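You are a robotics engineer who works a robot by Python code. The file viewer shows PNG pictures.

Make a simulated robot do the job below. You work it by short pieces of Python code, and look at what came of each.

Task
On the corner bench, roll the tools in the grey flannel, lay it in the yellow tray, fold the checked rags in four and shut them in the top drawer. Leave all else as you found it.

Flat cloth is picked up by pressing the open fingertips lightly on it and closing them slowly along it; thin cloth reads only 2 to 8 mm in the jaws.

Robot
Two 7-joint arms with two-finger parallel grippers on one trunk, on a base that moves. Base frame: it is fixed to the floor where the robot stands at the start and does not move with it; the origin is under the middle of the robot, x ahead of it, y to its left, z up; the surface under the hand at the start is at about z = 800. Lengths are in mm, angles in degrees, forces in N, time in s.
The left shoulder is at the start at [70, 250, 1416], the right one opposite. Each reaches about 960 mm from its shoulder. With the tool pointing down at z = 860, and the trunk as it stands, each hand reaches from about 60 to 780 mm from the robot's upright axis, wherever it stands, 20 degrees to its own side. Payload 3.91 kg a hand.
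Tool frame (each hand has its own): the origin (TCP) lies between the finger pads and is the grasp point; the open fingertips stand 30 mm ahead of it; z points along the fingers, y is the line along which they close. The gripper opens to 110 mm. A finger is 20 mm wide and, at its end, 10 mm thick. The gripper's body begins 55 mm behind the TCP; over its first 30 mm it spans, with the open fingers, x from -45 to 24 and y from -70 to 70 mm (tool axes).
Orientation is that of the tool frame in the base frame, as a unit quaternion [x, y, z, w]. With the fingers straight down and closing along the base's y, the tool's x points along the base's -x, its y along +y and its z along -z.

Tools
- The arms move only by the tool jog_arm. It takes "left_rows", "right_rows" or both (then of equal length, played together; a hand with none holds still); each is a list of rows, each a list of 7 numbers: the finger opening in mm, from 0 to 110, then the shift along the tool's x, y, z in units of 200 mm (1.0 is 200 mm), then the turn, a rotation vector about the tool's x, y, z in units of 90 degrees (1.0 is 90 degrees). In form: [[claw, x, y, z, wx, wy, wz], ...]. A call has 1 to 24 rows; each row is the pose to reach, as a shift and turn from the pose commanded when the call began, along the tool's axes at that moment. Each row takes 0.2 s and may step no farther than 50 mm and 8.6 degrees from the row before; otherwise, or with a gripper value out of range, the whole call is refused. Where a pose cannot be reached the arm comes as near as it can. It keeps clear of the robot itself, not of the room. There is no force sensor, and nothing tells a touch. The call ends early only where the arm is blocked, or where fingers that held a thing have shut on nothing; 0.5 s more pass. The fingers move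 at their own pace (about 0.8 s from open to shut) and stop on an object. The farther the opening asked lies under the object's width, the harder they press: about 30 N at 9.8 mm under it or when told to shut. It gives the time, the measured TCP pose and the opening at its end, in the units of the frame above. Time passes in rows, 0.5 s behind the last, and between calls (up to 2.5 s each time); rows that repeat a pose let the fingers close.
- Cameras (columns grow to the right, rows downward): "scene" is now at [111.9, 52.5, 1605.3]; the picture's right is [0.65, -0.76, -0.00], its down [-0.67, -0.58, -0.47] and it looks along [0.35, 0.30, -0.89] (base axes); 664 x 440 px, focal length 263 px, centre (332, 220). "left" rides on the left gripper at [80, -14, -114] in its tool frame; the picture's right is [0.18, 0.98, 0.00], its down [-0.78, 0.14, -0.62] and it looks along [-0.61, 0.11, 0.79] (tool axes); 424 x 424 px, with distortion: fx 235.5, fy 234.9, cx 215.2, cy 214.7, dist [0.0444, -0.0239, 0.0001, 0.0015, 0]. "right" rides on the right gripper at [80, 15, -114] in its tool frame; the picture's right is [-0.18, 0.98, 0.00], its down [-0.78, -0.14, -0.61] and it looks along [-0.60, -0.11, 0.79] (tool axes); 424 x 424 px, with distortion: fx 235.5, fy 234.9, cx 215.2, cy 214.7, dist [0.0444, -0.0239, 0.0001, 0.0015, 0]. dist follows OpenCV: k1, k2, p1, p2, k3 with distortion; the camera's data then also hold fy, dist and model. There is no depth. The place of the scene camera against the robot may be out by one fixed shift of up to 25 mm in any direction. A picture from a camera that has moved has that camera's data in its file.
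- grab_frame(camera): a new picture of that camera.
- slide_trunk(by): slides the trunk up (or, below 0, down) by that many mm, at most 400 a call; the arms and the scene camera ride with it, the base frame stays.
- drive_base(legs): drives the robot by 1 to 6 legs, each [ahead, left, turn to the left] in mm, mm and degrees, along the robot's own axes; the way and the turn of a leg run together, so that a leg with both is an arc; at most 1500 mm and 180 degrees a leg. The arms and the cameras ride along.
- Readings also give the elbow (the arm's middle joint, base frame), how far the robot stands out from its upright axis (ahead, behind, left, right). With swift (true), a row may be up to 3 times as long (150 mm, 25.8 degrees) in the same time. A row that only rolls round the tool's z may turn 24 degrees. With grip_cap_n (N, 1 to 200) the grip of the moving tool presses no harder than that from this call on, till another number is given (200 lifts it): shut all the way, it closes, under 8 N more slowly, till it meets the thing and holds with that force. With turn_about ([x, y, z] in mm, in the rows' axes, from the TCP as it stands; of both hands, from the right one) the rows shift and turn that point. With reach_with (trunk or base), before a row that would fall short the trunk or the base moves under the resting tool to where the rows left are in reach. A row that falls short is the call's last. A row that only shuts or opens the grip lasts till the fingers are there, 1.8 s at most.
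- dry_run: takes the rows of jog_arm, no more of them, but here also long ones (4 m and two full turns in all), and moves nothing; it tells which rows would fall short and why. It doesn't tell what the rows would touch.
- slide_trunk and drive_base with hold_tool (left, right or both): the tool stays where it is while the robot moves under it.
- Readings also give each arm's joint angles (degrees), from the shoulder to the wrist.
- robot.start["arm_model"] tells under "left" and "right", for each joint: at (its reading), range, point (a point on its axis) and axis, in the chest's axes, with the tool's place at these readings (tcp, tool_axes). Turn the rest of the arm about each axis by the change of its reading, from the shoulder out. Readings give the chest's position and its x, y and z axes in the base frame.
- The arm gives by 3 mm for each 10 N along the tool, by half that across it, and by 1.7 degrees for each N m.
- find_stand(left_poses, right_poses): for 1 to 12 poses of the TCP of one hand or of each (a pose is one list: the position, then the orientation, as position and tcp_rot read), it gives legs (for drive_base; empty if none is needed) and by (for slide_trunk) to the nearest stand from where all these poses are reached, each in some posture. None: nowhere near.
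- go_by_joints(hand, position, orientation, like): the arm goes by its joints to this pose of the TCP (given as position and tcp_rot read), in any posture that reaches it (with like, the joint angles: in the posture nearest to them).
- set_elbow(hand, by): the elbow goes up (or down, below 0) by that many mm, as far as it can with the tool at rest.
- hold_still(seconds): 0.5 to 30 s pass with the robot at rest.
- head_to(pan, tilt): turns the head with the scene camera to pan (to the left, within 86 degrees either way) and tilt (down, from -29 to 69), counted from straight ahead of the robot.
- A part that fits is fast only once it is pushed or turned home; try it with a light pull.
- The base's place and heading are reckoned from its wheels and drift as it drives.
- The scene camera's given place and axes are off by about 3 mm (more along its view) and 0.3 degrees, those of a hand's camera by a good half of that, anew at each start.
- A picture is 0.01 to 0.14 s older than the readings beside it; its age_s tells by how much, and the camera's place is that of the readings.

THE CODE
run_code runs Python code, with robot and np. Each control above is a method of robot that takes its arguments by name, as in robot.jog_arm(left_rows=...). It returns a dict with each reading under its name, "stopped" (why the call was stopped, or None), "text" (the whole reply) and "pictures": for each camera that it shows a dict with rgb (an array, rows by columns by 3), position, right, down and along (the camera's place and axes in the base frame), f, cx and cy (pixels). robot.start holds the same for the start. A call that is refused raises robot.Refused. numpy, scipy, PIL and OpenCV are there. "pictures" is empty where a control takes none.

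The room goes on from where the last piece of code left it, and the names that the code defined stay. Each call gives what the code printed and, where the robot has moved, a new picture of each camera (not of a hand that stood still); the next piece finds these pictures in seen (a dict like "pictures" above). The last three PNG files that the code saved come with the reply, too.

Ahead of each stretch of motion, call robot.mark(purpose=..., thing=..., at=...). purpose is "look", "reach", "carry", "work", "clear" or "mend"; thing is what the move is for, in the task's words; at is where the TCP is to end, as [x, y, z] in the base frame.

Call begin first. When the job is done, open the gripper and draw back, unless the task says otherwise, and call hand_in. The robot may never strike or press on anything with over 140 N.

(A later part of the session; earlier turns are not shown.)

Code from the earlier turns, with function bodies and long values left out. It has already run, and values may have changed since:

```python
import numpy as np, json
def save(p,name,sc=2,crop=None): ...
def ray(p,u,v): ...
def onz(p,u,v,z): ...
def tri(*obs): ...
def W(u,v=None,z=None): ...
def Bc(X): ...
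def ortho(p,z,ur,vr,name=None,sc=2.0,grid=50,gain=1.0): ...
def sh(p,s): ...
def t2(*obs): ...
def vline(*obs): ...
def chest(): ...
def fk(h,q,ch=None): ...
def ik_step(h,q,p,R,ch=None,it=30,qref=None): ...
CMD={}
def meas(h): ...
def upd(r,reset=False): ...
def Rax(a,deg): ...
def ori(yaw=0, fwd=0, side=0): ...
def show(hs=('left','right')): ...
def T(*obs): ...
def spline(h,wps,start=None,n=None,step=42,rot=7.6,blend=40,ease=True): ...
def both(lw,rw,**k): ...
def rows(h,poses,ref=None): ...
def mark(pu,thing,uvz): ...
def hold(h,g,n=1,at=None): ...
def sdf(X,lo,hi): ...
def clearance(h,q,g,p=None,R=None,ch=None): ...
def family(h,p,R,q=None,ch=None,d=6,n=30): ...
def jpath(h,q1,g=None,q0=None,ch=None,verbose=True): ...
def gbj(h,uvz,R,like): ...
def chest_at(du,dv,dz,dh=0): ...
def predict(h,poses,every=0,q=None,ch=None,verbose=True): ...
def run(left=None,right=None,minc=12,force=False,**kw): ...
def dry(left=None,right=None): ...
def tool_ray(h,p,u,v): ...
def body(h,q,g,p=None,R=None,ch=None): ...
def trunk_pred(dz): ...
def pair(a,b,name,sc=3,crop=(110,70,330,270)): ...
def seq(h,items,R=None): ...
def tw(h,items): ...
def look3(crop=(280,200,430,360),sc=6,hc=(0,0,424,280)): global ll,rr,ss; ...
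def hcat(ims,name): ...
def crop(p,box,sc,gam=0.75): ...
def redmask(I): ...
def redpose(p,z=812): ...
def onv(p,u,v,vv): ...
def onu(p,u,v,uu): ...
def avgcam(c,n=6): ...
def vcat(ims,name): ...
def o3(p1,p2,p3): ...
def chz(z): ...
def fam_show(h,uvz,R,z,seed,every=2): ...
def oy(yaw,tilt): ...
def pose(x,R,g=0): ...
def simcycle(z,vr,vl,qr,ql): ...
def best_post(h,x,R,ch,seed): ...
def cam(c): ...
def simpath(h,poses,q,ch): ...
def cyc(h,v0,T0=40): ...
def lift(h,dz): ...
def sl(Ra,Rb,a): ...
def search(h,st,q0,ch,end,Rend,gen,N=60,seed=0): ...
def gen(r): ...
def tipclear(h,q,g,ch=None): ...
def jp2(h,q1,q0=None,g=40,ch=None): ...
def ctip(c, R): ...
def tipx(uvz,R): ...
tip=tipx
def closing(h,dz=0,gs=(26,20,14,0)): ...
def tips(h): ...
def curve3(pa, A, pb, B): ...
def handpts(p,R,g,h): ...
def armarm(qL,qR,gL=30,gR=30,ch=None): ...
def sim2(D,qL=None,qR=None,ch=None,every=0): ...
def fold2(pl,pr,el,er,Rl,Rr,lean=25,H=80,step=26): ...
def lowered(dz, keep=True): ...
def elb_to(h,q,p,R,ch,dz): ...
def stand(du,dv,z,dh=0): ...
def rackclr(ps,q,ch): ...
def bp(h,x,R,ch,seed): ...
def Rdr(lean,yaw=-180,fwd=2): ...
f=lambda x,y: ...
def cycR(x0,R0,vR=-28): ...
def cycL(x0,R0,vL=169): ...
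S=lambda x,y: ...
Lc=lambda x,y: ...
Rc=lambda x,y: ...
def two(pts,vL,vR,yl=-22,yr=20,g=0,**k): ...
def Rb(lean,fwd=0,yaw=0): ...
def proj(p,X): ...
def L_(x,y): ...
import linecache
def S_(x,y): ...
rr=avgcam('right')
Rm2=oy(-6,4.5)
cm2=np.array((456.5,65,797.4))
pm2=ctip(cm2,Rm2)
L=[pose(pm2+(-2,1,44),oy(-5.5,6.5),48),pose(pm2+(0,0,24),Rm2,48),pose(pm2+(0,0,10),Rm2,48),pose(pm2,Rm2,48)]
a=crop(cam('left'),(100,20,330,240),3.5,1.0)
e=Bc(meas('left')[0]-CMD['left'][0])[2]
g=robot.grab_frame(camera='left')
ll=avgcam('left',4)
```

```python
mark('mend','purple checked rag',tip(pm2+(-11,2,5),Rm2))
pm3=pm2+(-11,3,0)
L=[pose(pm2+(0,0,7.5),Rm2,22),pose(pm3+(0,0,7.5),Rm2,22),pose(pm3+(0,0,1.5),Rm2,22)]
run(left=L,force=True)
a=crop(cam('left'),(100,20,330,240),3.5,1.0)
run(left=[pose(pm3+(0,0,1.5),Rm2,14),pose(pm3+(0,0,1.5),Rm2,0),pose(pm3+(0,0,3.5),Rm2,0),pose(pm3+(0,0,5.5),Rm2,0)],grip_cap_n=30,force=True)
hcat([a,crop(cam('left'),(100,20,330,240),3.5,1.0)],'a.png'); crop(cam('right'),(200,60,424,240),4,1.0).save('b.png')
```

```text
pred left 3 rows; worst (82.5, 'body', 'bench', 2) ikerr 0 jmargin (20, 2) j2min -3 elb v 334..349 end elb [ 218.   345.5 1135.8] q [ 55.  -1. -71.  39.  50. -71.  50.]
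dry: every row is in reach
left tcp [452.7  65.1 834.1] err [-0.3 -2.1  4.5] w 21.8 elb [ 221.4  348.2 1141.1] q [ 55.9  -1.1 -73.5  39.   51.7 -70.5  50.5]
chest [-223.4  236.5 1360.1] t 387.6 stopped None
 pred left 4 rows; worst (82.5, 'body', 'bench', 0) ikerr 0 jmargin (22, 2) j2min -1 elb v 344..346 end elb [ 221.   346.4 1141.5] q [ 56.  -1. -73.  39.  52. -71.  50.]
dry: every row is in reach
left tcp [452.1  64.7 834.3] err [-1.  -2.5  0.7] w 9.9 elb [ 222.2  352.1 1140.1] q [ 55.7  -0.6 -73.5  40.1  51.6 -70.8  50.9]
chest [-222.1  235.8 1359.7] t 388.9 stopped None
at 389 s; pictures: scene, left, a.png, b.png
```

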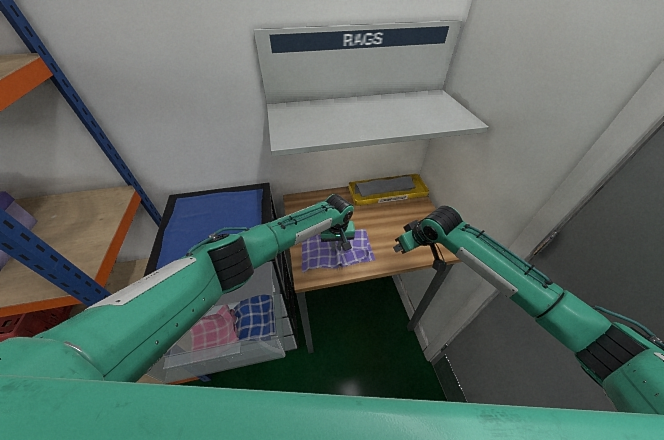

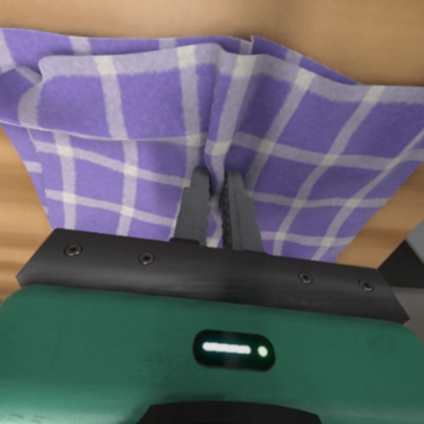

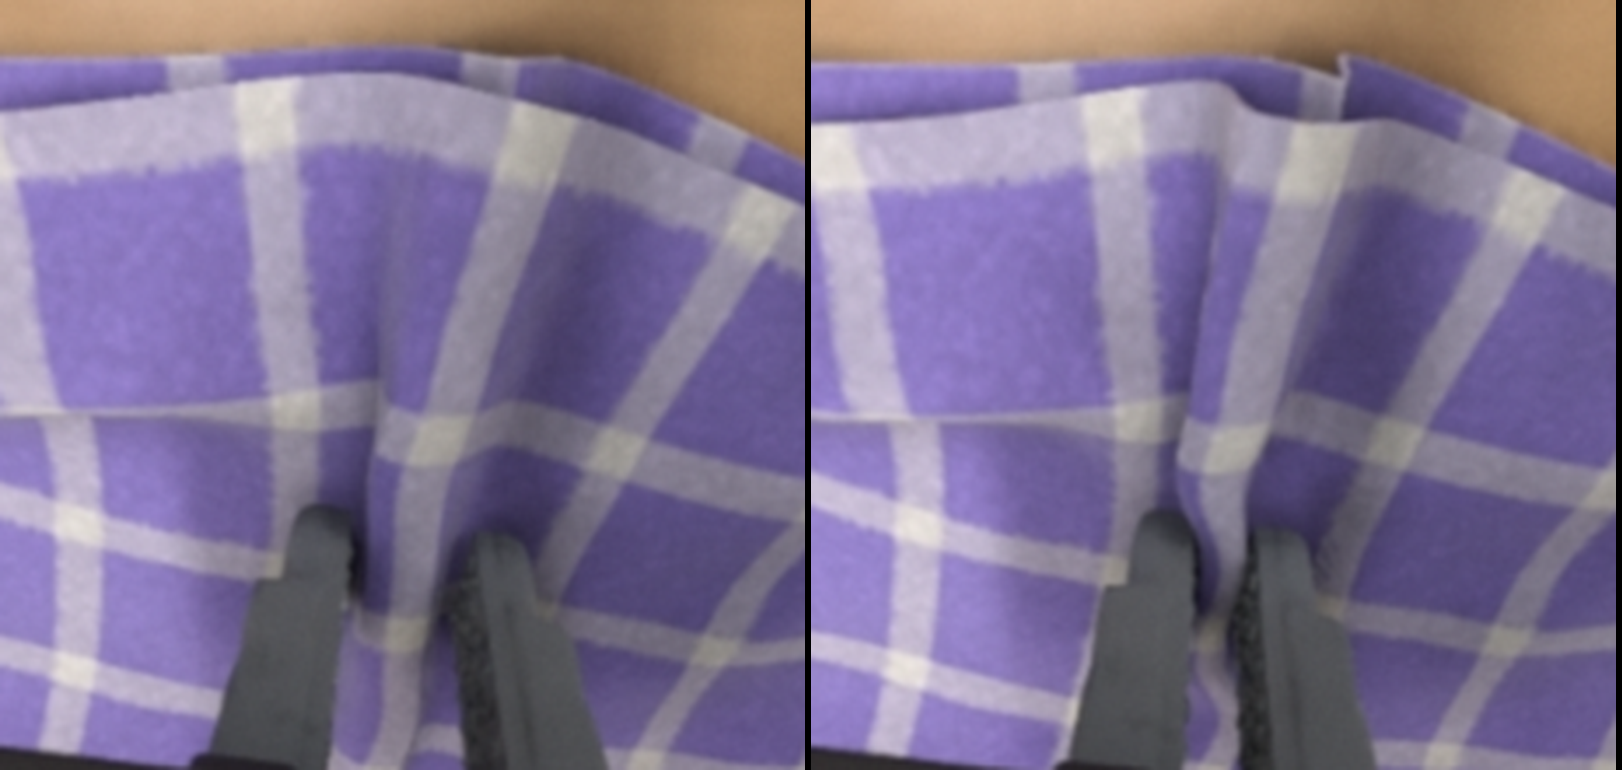

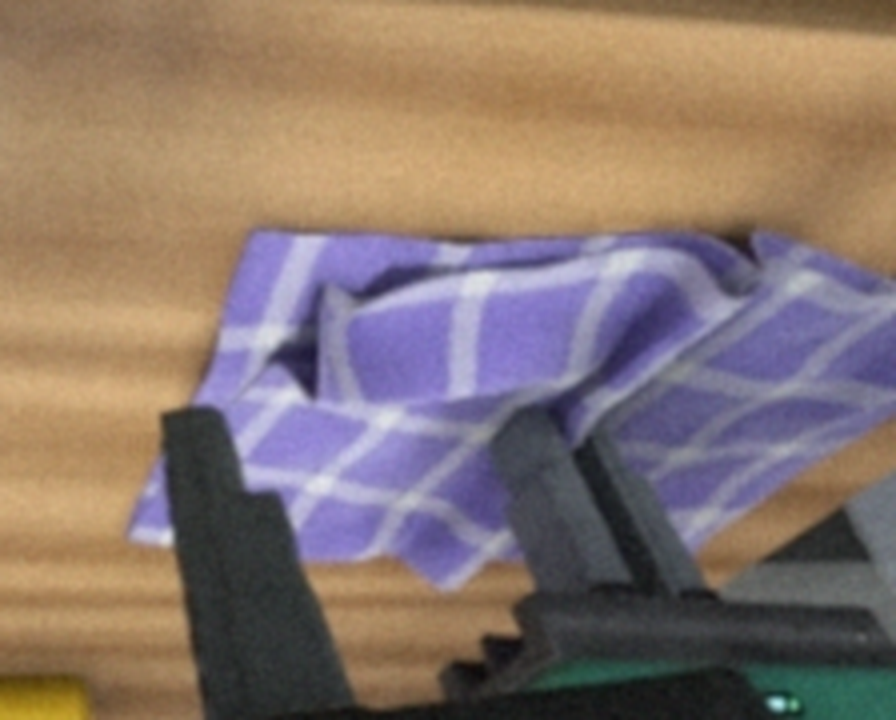

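```python
pm4=pm3+(2,6,0)
mark('mend','purple checked rag',tip(pm4+(0,0,5),Rm2))
L=[pose(pm3+(0,0,7),Rm2,22),pose(pm3+(0,1,14),Rm2,28),pose(pm4+(0,0,14),Rm2,38),pose(pm4+(0,0,5),Rm2,38),pose(pm4+(0,0,0.5),Rm2,38)]
run(left=L,force=True)
crop(cam('left'),(100,20,330,240),4.5,1.0).save('a.png')
```

```text
pred left 5 rows; worst (81.5, 'body', 'bench', 4) ikerr 0 jmargin (23, 2) j2min -0 elb v 350..360 end elb [ 222.2  352.2 1137.7] q [ 55.  -0. -73.  40.  52. -70.  50.]
dry: every row is in reach
left tcp [454.2  71.7 834.3] err [-0.8 -1.5  5.7] w 37.8 elb [ 221.7  354.3 1139.1] q [ 55.6  -0.3 -72.9  39.8  51.5 -70.8  49.9]
chest [-223.9  236.9 1360. ] t 390.3 stopped None
at 390 s; pictures: scene, left, a.png
```

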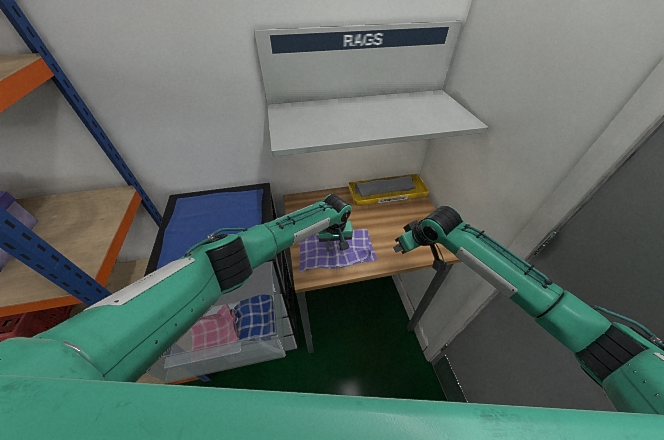

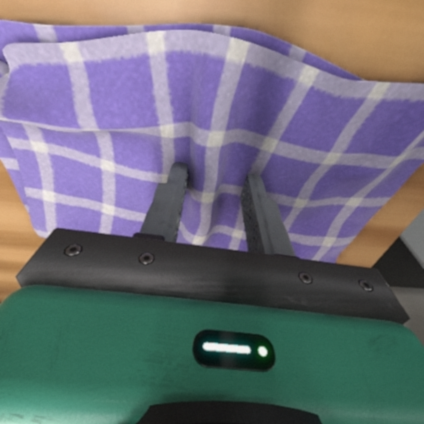

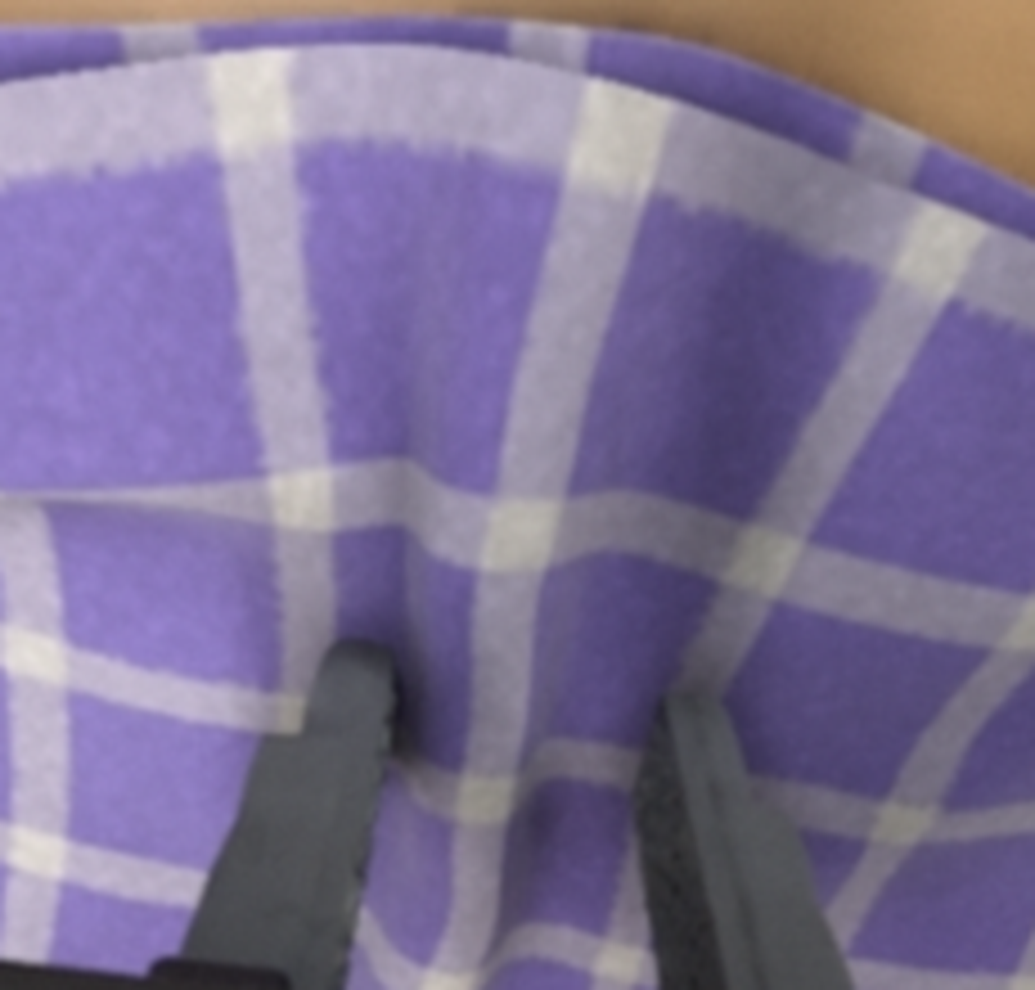

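```python
mark('work','purple checked rag',tip(pm4+(-50,20,180),Rm2))
run(left=[pose(pm4+(0,0,0.5),Rm2,g) for g in (30,22,14)]+[pose(pm4+(0,0,1),Rm2,0),pose(pm4+(0,0,3),Rm2,0),pose(pm4+(0,0,5.5),Rm2,0)],grip_cap_n=30,force=True)
crop(cam('left'),(100,20,330,240),4.5,1.0).save('a.png'); crop(cam('right'),(200,60,424,240),4,1.0).save('b.png')
```

```text
pred left 6 rows; worst (81.5, 'body', 'bench', 0) ikerr 0 jmargin (22, 2) j2min -1 elb v 348..351 end elb [ 221.   351.2 1140. ] q [ 56.  -0. -73.  40.  52. -71.  50.]
dry: every row is in reach
left tcp [454.6  71.3 834.5] err [-0.4 -1.9  0.9] w 2.9 elb [ 222.   356.3 1138. ] q [ 55.5   0.1 -72.8  40.7  51.2 -71.1  50.4]
chest [-222.2  236.  1359.9] t 392.4 stopped None
at 392 s; pictures: scene, left, a.png, b.png
```

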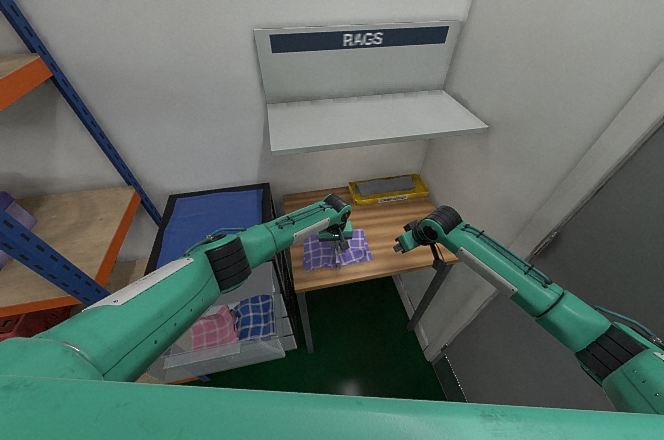

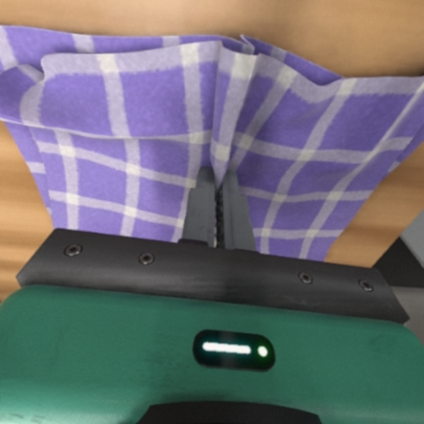

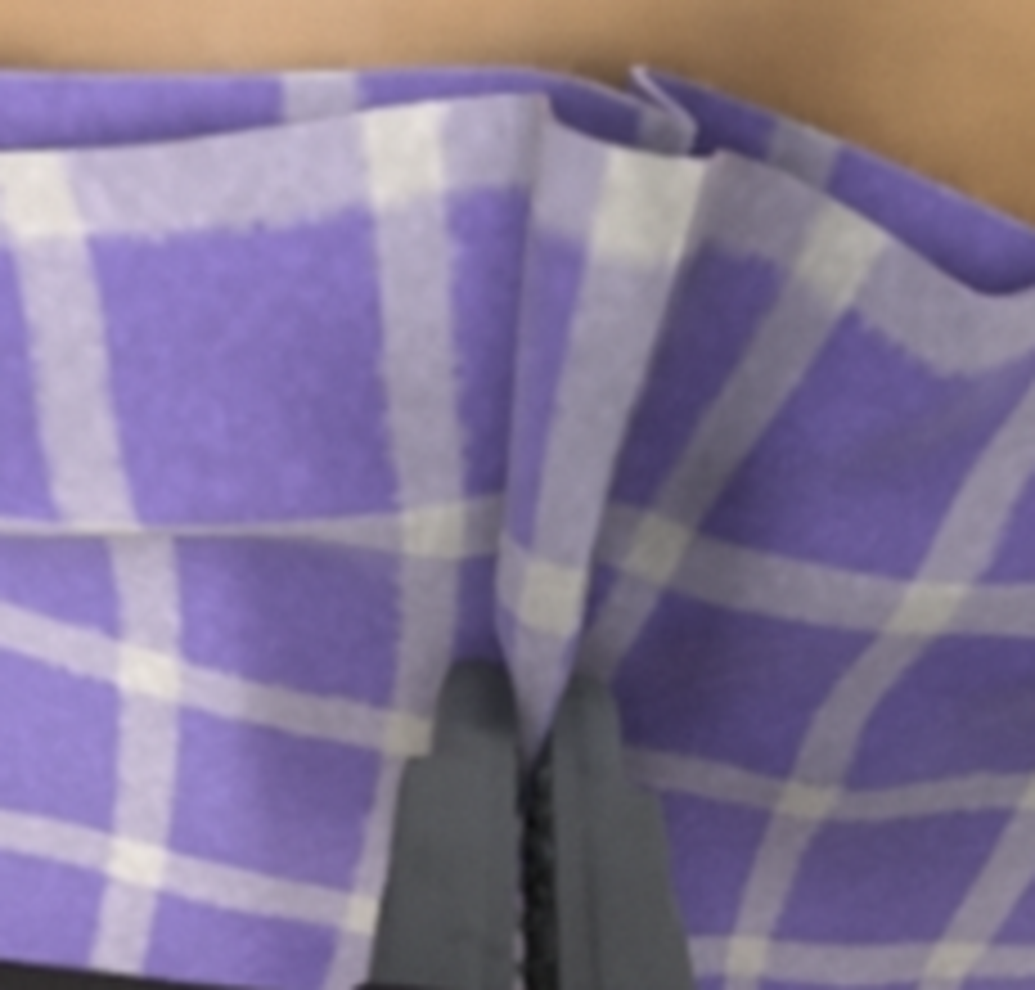

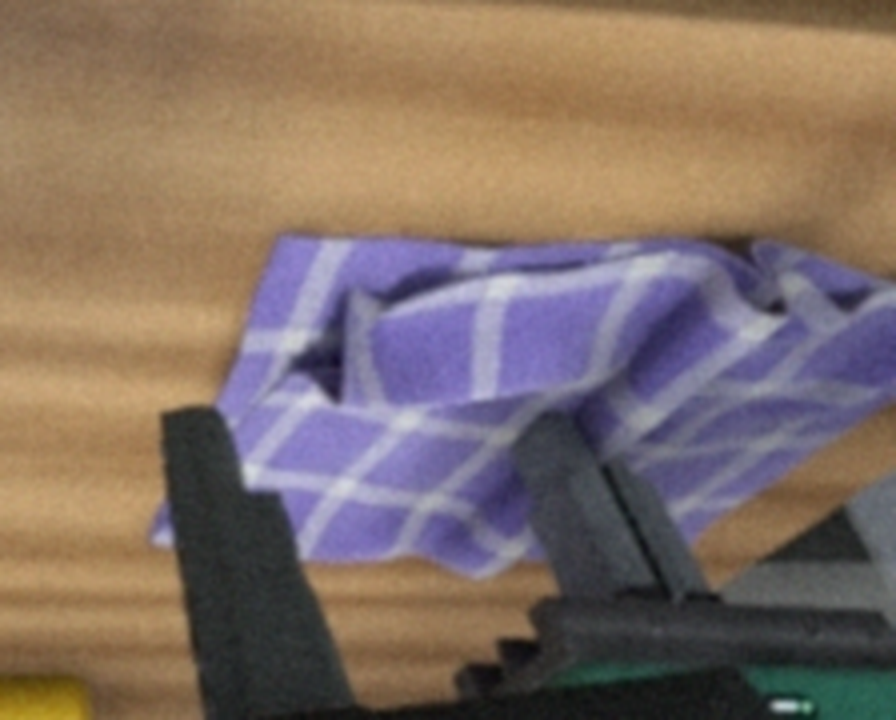

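```python
run(left=spline('left',tw('left',[(pm4+(-2,1,42),Rm2,0)]),step=16),force=True)
hcat([crop(cam('left'),(0,0,424,260),2,1.0),crop(cam('right'),(200,60,424,240),3,1.0)],'a.png')
```

```text
pred left 4 rows; worst (76.7, 'wrist', 'shelf', 3) ikerr 0 jmargin (24, 2) j2min 1 elb v 359..374 end elb [ 234.   374.3 1146. ] q [ 57.   3. -72.  49.  52. -76.  53.]
dry: every row is in reach
left tcp [452.4  73.2 869.8] err [-0.7 -1.  -0.3] w 2.9 elb [ 232.   376.6 1144. ] q [ 56.5   3.3 -71.9  48.8  51.  -76.2  53.6]
chest [-221.9  236.2 1360. ] t 393.9 stopped None
at 394 s; pictures: scene, left, a.png
```

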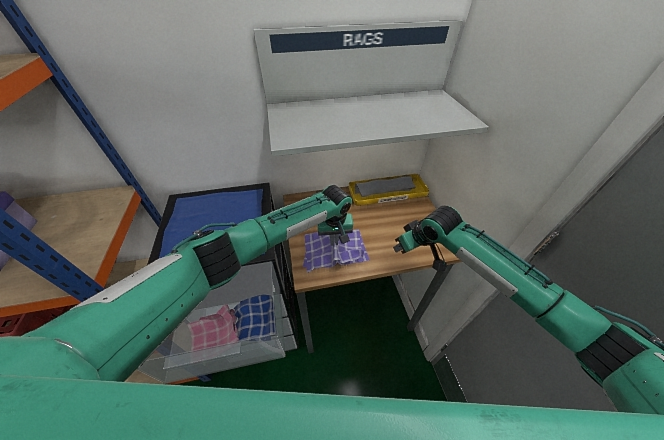

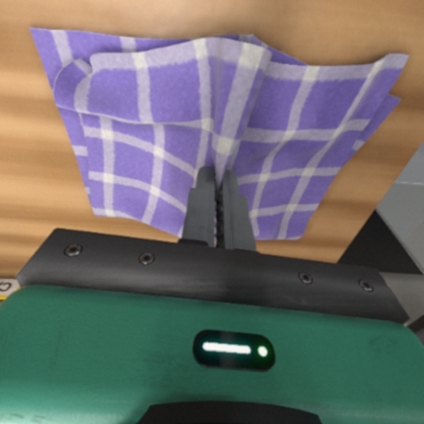

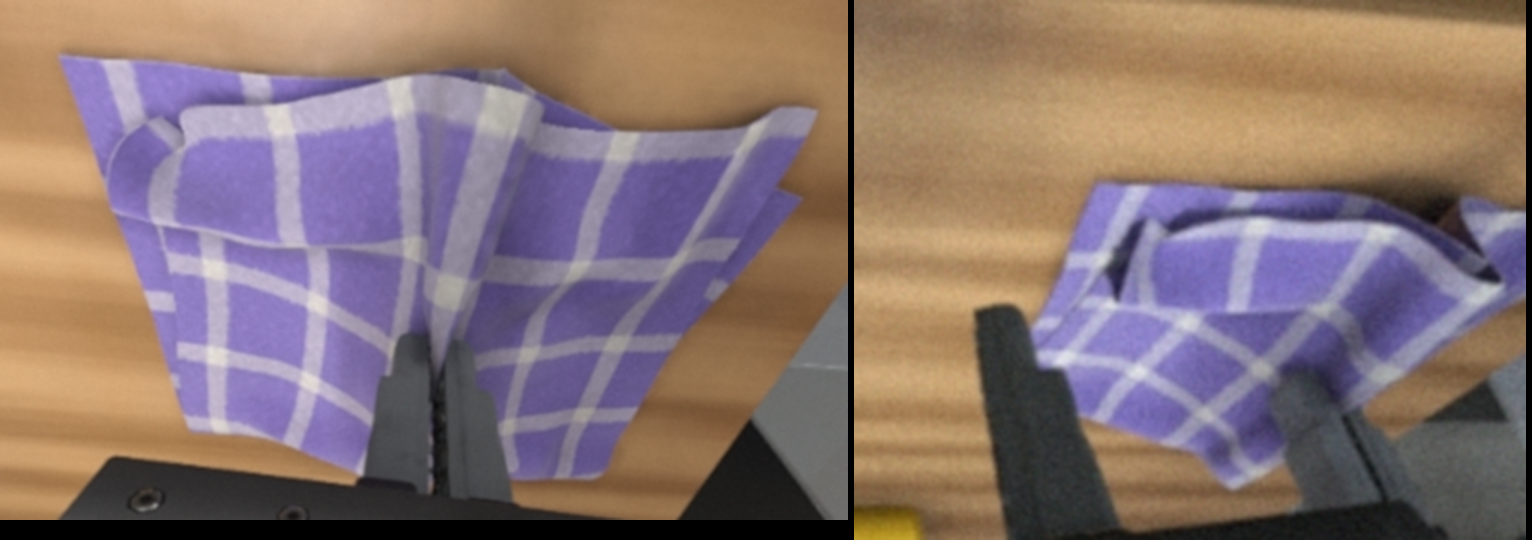

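```python
w1=[(pm4+(-14,2,110),oy(-5,4),0),((395,85,988),Rb(0,3),0)]
run(left=spline('left',tw('left',w1),step=26),force=True)
look3((270,170,430,300),7,(0,0,424,300))
```

```text
pred left 8 rows; worst (29.5, 'wrist', 'shelf', 3) ikerr 0 jmargin (18, 6) j2min 4 elb v 381..432 end elb [ 258.7  432.5 1171.5] q [ 60.  12. -67.  79.  55. -97.  73.]
dry: every row is in reach
left tcp [ 392.3   84.9 1018. ] err [-1.1 -0.1  0. ] w 2.9 elb [ 260.   436.4 1174. ] q [ 60.9  12.5 -68.5  78.8  55.9 -96.3  73.7]
chest [-222.   236.3 1359.8] t 396.0 stopped None
at 396 s; pictures: scene, left, p.png, s0.png
```

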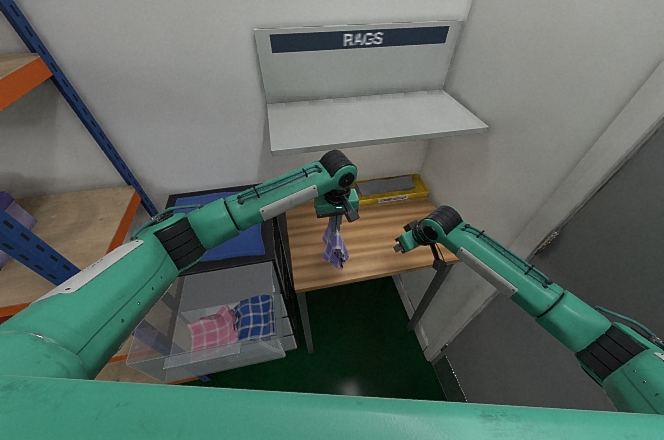

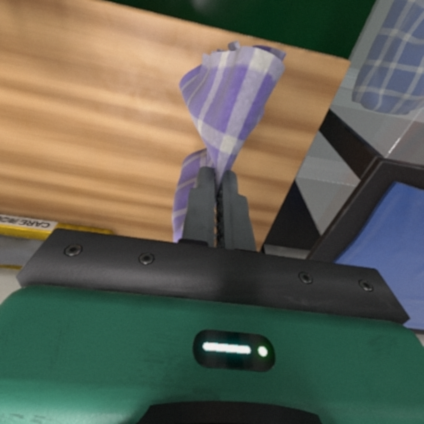

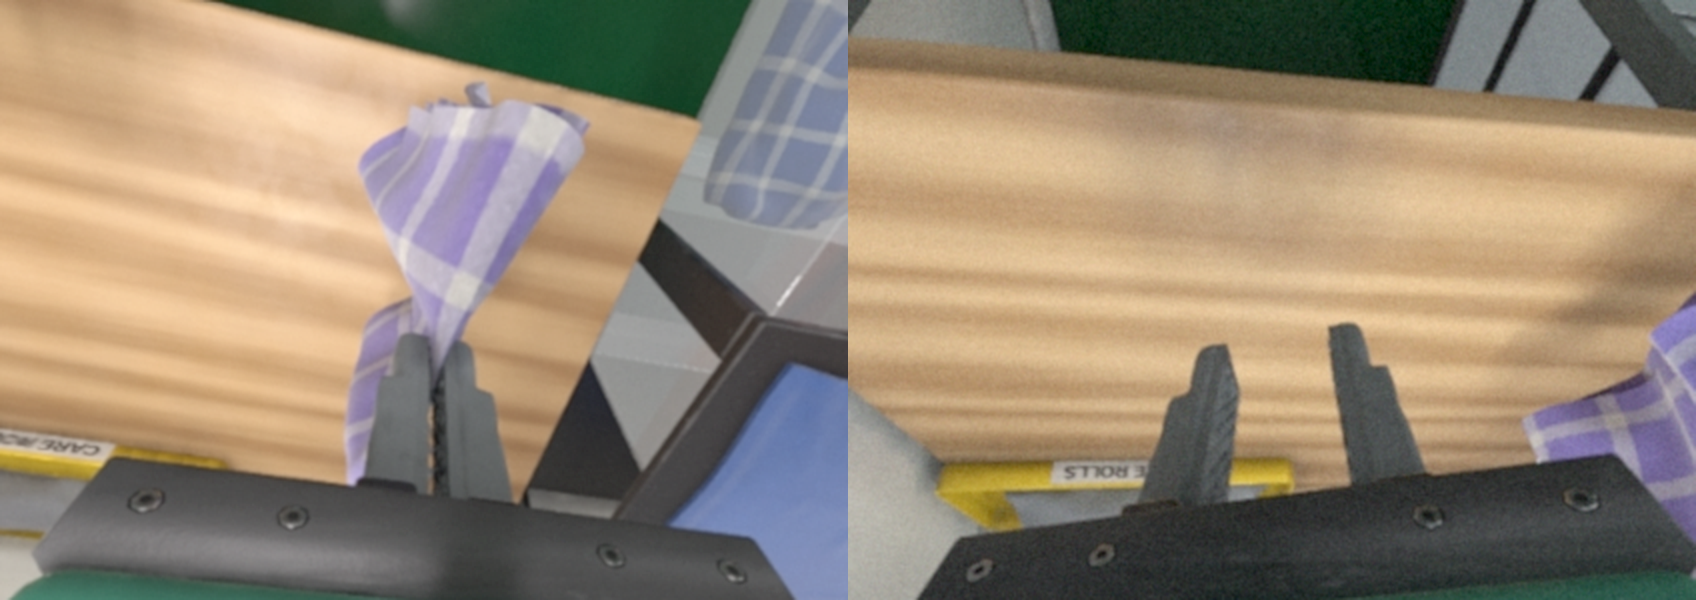

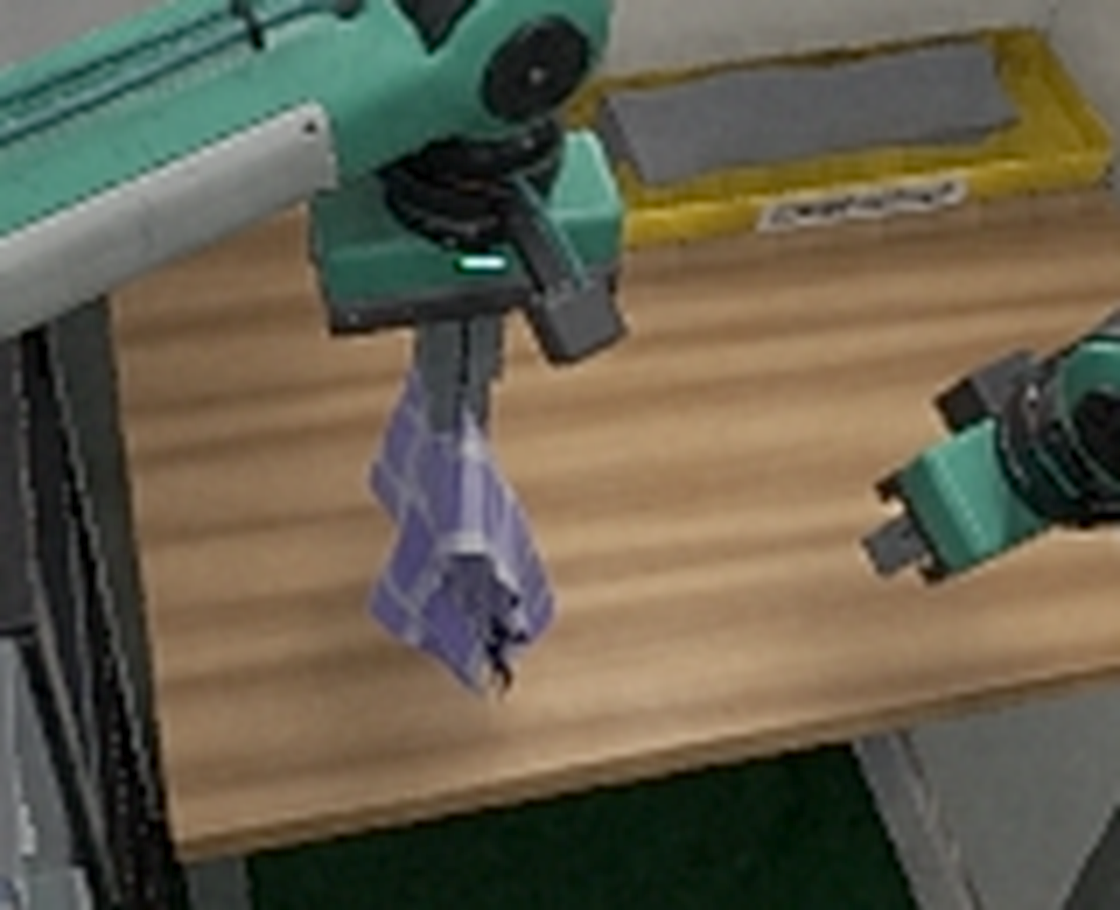

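```python
sa=avgcam('scene',8); la=avgcam('left',4); ra=avgcam('right',4)
hcat([crop(sa,(312,220,362,275),16,0.7),crop(la,(165,25,315,190),5.33,0.9)],'a.png'); crop(ra,(310,120,424,330),5,0.9).save('b.png')
```

```text
at 398 s; pictures: a.png, b.png
```

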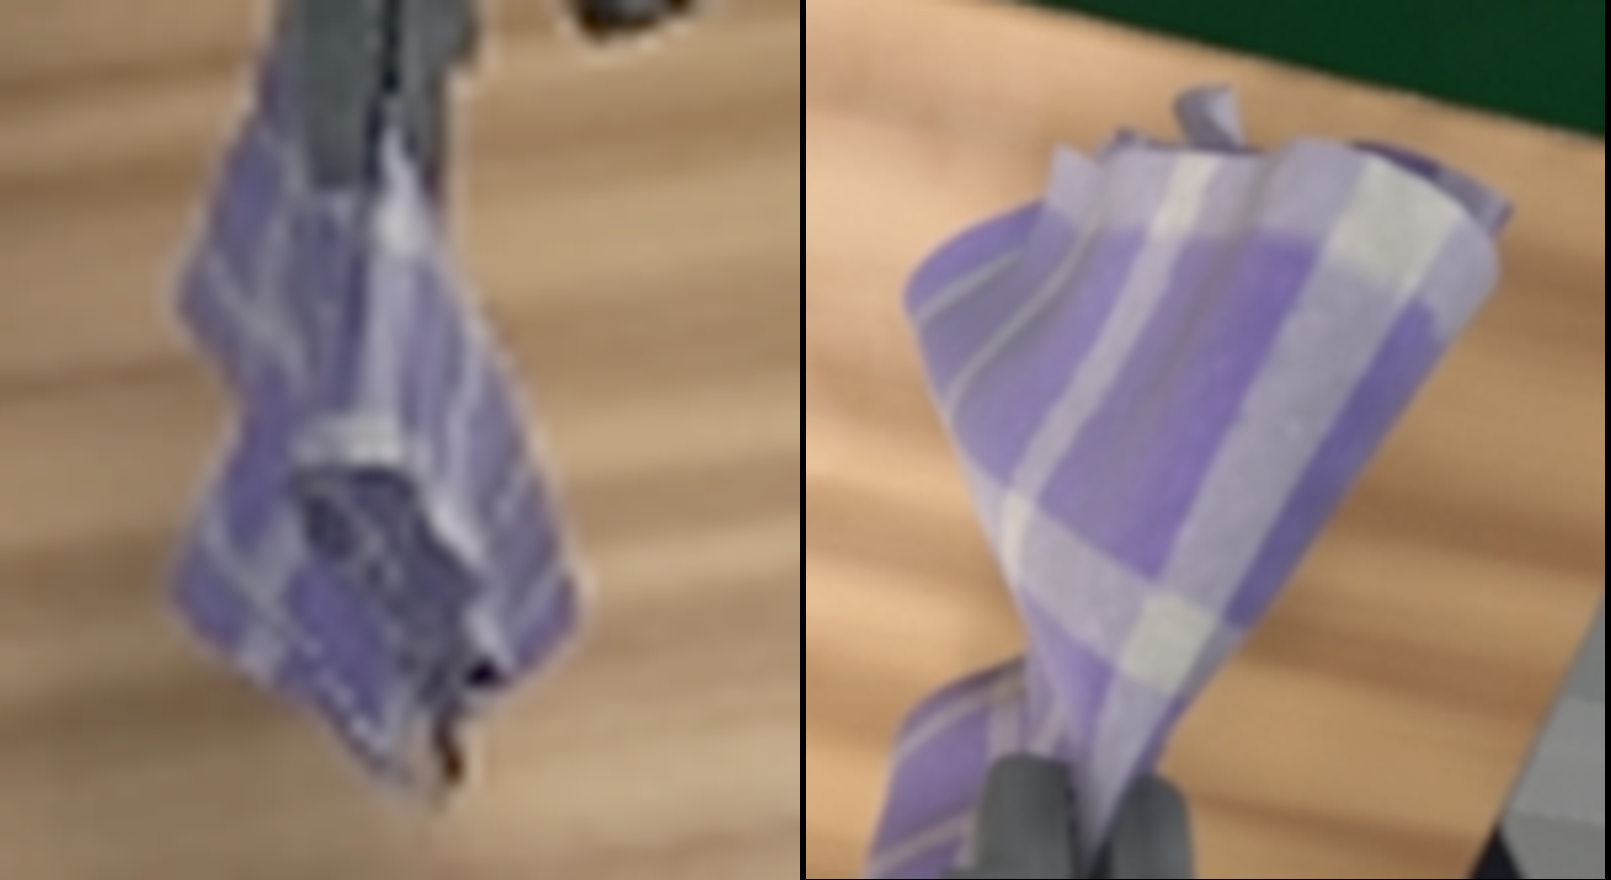

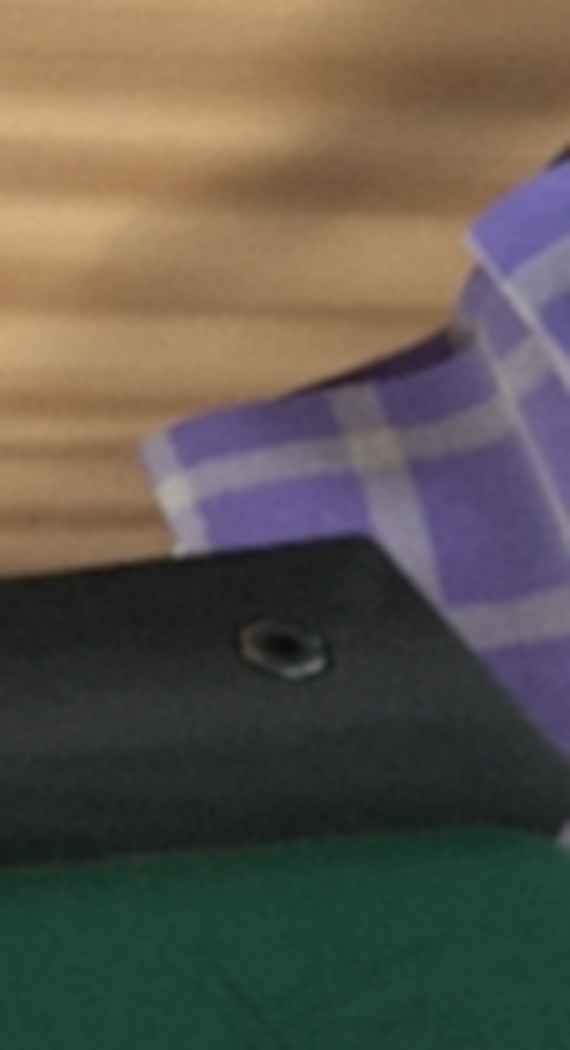

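```python
w2=[((318,200,1045),Rb(-4,1),0),((303,340,1048),Rb(-10),0),((305,445,945),Rb(-14),0),((307,462,862),Rb(-16),0)]
mark('carry','purple checked rag',tip((308,338,696),Rb(-27)))
run(left=spline('left',tw('left',w2),step=34))
look3((150,245,330,385),6,(0,0,424,300))
```

```text
pred left 17 rows; worst (60.0, 'body', 'cab', 16) ikerr 0 jmargin (13, 6) j2min 15 elb v 452..790 end elb [  79.2  785.2 1207.8] q [ 24.  67. -55. 107.  71. -58.  47.]
dry: every row is in reach
left tcp [306.8 469.6 891.6] err [-0.2 -0.7  0.8] w 2.9 elb [  79.5  787.3 1205.1] q [ 24.1  66.3 -54.8 106.7  70.3 -58.8  47.9]
chest [-222.7  238.7 1360.8] t 402.1 stopped None
at 402 s; pictures: scene, left, p.png, s0.png
```

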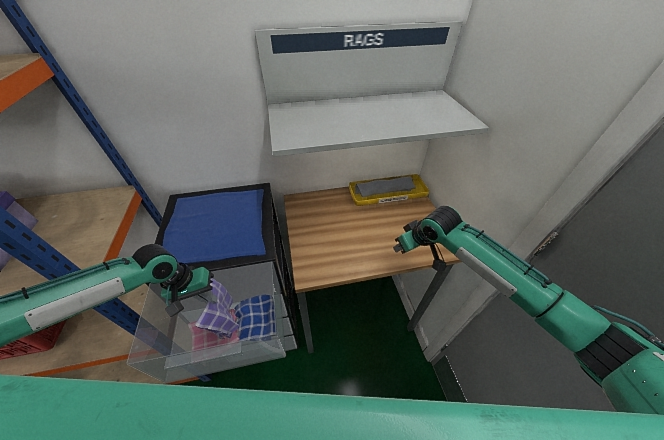

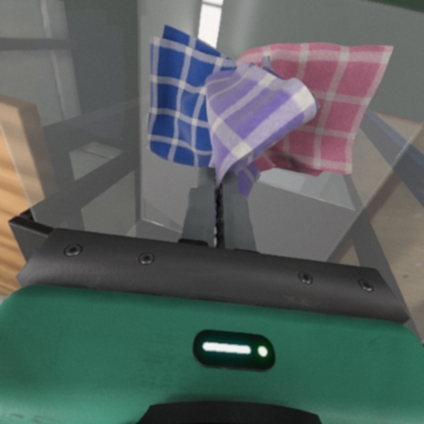

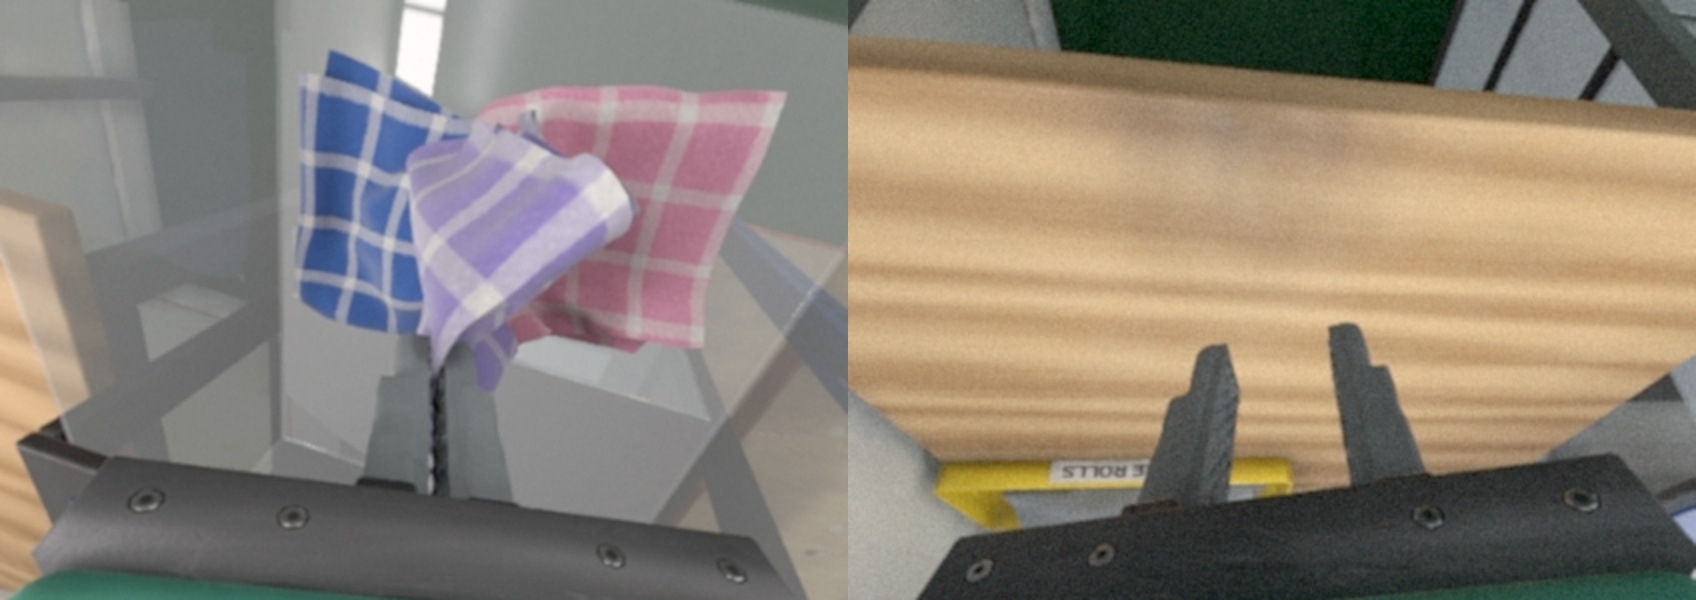

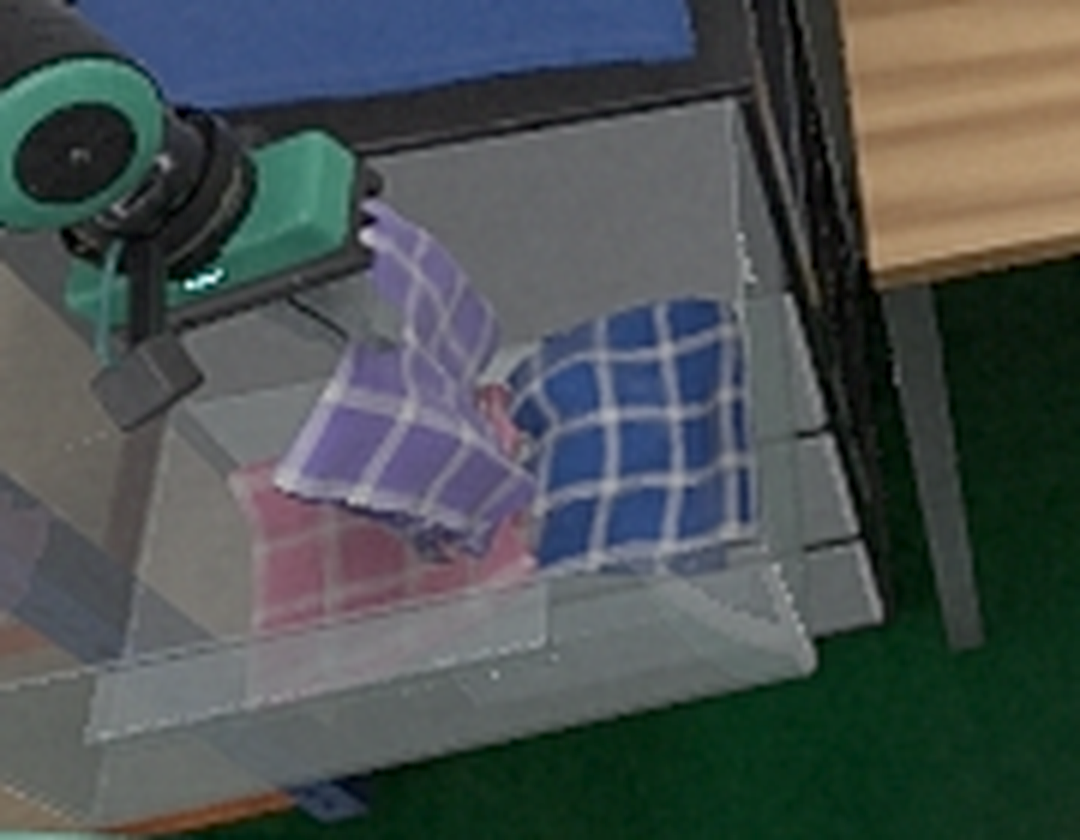

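```python
dn=[((307,468,838),Rb(-17),0),((307,440,815),Rb(-19),0),((307,402,783),Rb(-22),0),((307,361,737),Rb(-26),0),((308,340,705),Rb(-27),0)]
run(left=spline('left',tw('left',dn),step=20))
la=avgcam('left',3); sa=avgcam('scene',4)
crop(la,(100,0,424,260),4).save('c.png'); crop(sa,(170,275,300,370),9,0.7).save('s0.png')
```

```text
pred left 12 rows; worst (23.3, 'cam', 'drF', 9) ikerr 0 jmargin (39, 4) j2min 43 elb v 681..785 end elb [  89.3  681.3 1082.4] q [ 21.  43. -59.  82.  70. -44.  36.]
dry: every row is in reach
left tcp [307.7 352.8 732.4] err [-0.3 -0.8  0.7] w 2.9 elb [  90.7  682.1 1083.1] q [ 21.4  43.2 -59.   81.9  70.  -44.4  36.3]
chest [-223.   237.9 1361.2] t 406.0 stopped None
at 406 s; pictures: scene, left, c.png, s0.png
```

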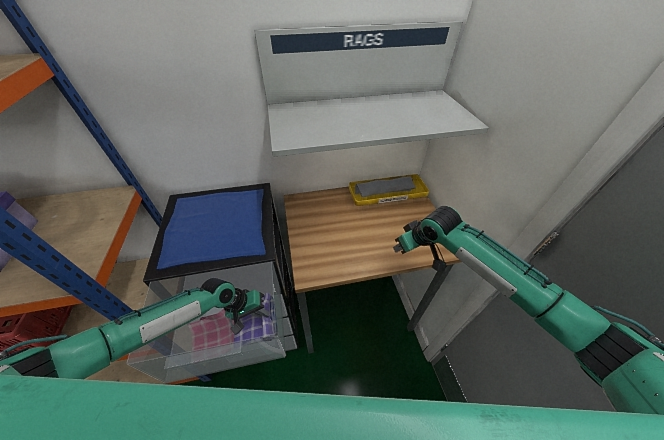

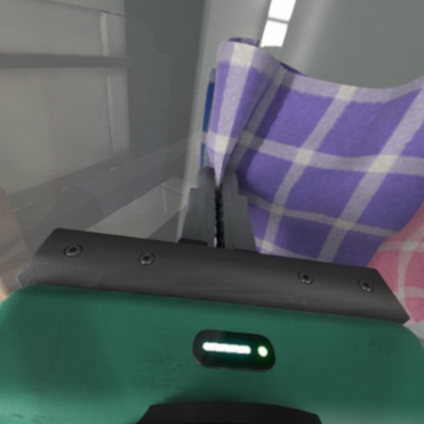

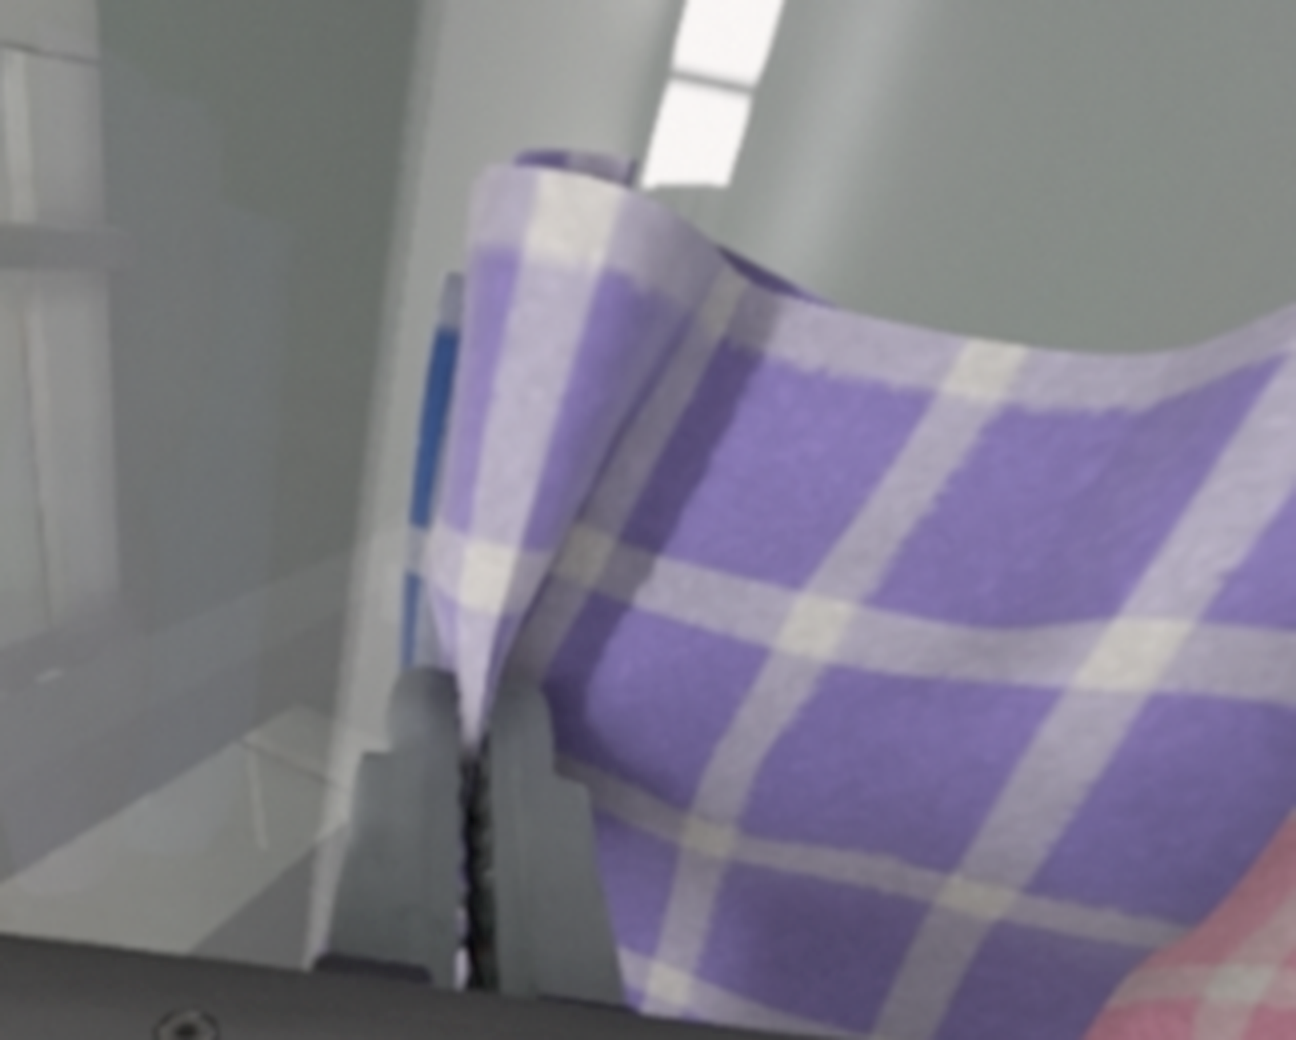

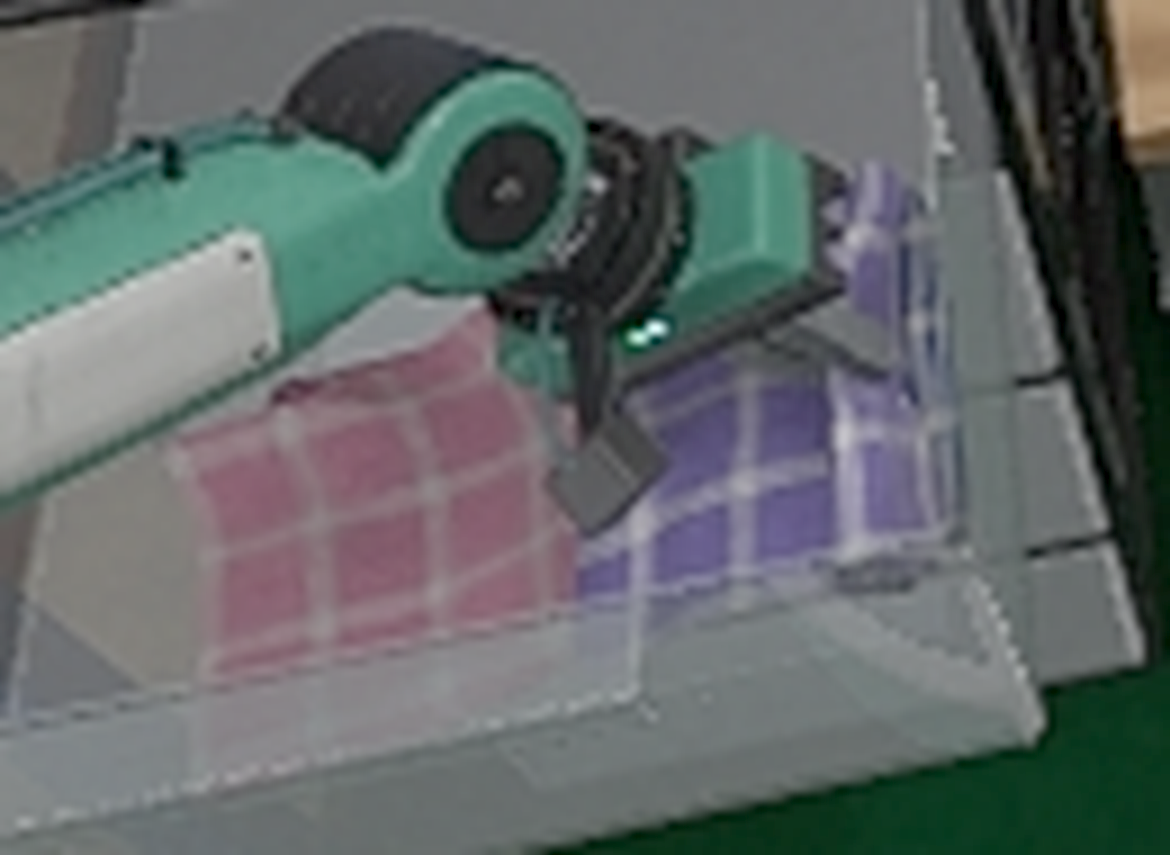

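```python
mark('clear','purple checked rag',(305,400,850))
R=Rb(-20)
ps=[pose((308,337,698),Rb(-23),0),pose((308,335,695),R,0),pose((308,335,695),R,18),pose((308,333,701),R,30)]
ps+=spline('left',tw('left',[((308,333,745),Rb(-22),32),((306,400,830),Rb(-12),32)]),start=ps[-1],step=28)
r=run(left=ps,minc=6)
la=avgcam('left',4); sa=avgcam('scene',4)
ortho(la,684,(180,440),(280,660),'o1.png',3.3)
crop(la,(100,0,424,240),4).save('c.png'); crop(sa,(170,275,300,370),9,0.7).save('s0.png')
```

```text
pred left 11 rows; worst (14.4, 'body', 'drR', 3) ikerr 0 jmargin (40, 4) j2min 41 elb v 664..739 end elb [ 105.3  739.  1156.1] q [ 28.  56. -59. 104.  60. -65.  56.]
dry: every row is in reach
left tcp [305.  405.2 860.1] err [-1.  -1.   0.8] w 33.0 elb [ 105.1  741.7 1155.1] q [ 27.5  56.  -59.  104.3  59.6 -64.7  56.8]
chest [-222.9  238.1 1360.9] t 409.0 stopped None
at 409 s; pictures: scene, left, o1.png, c.png, s0.png
```

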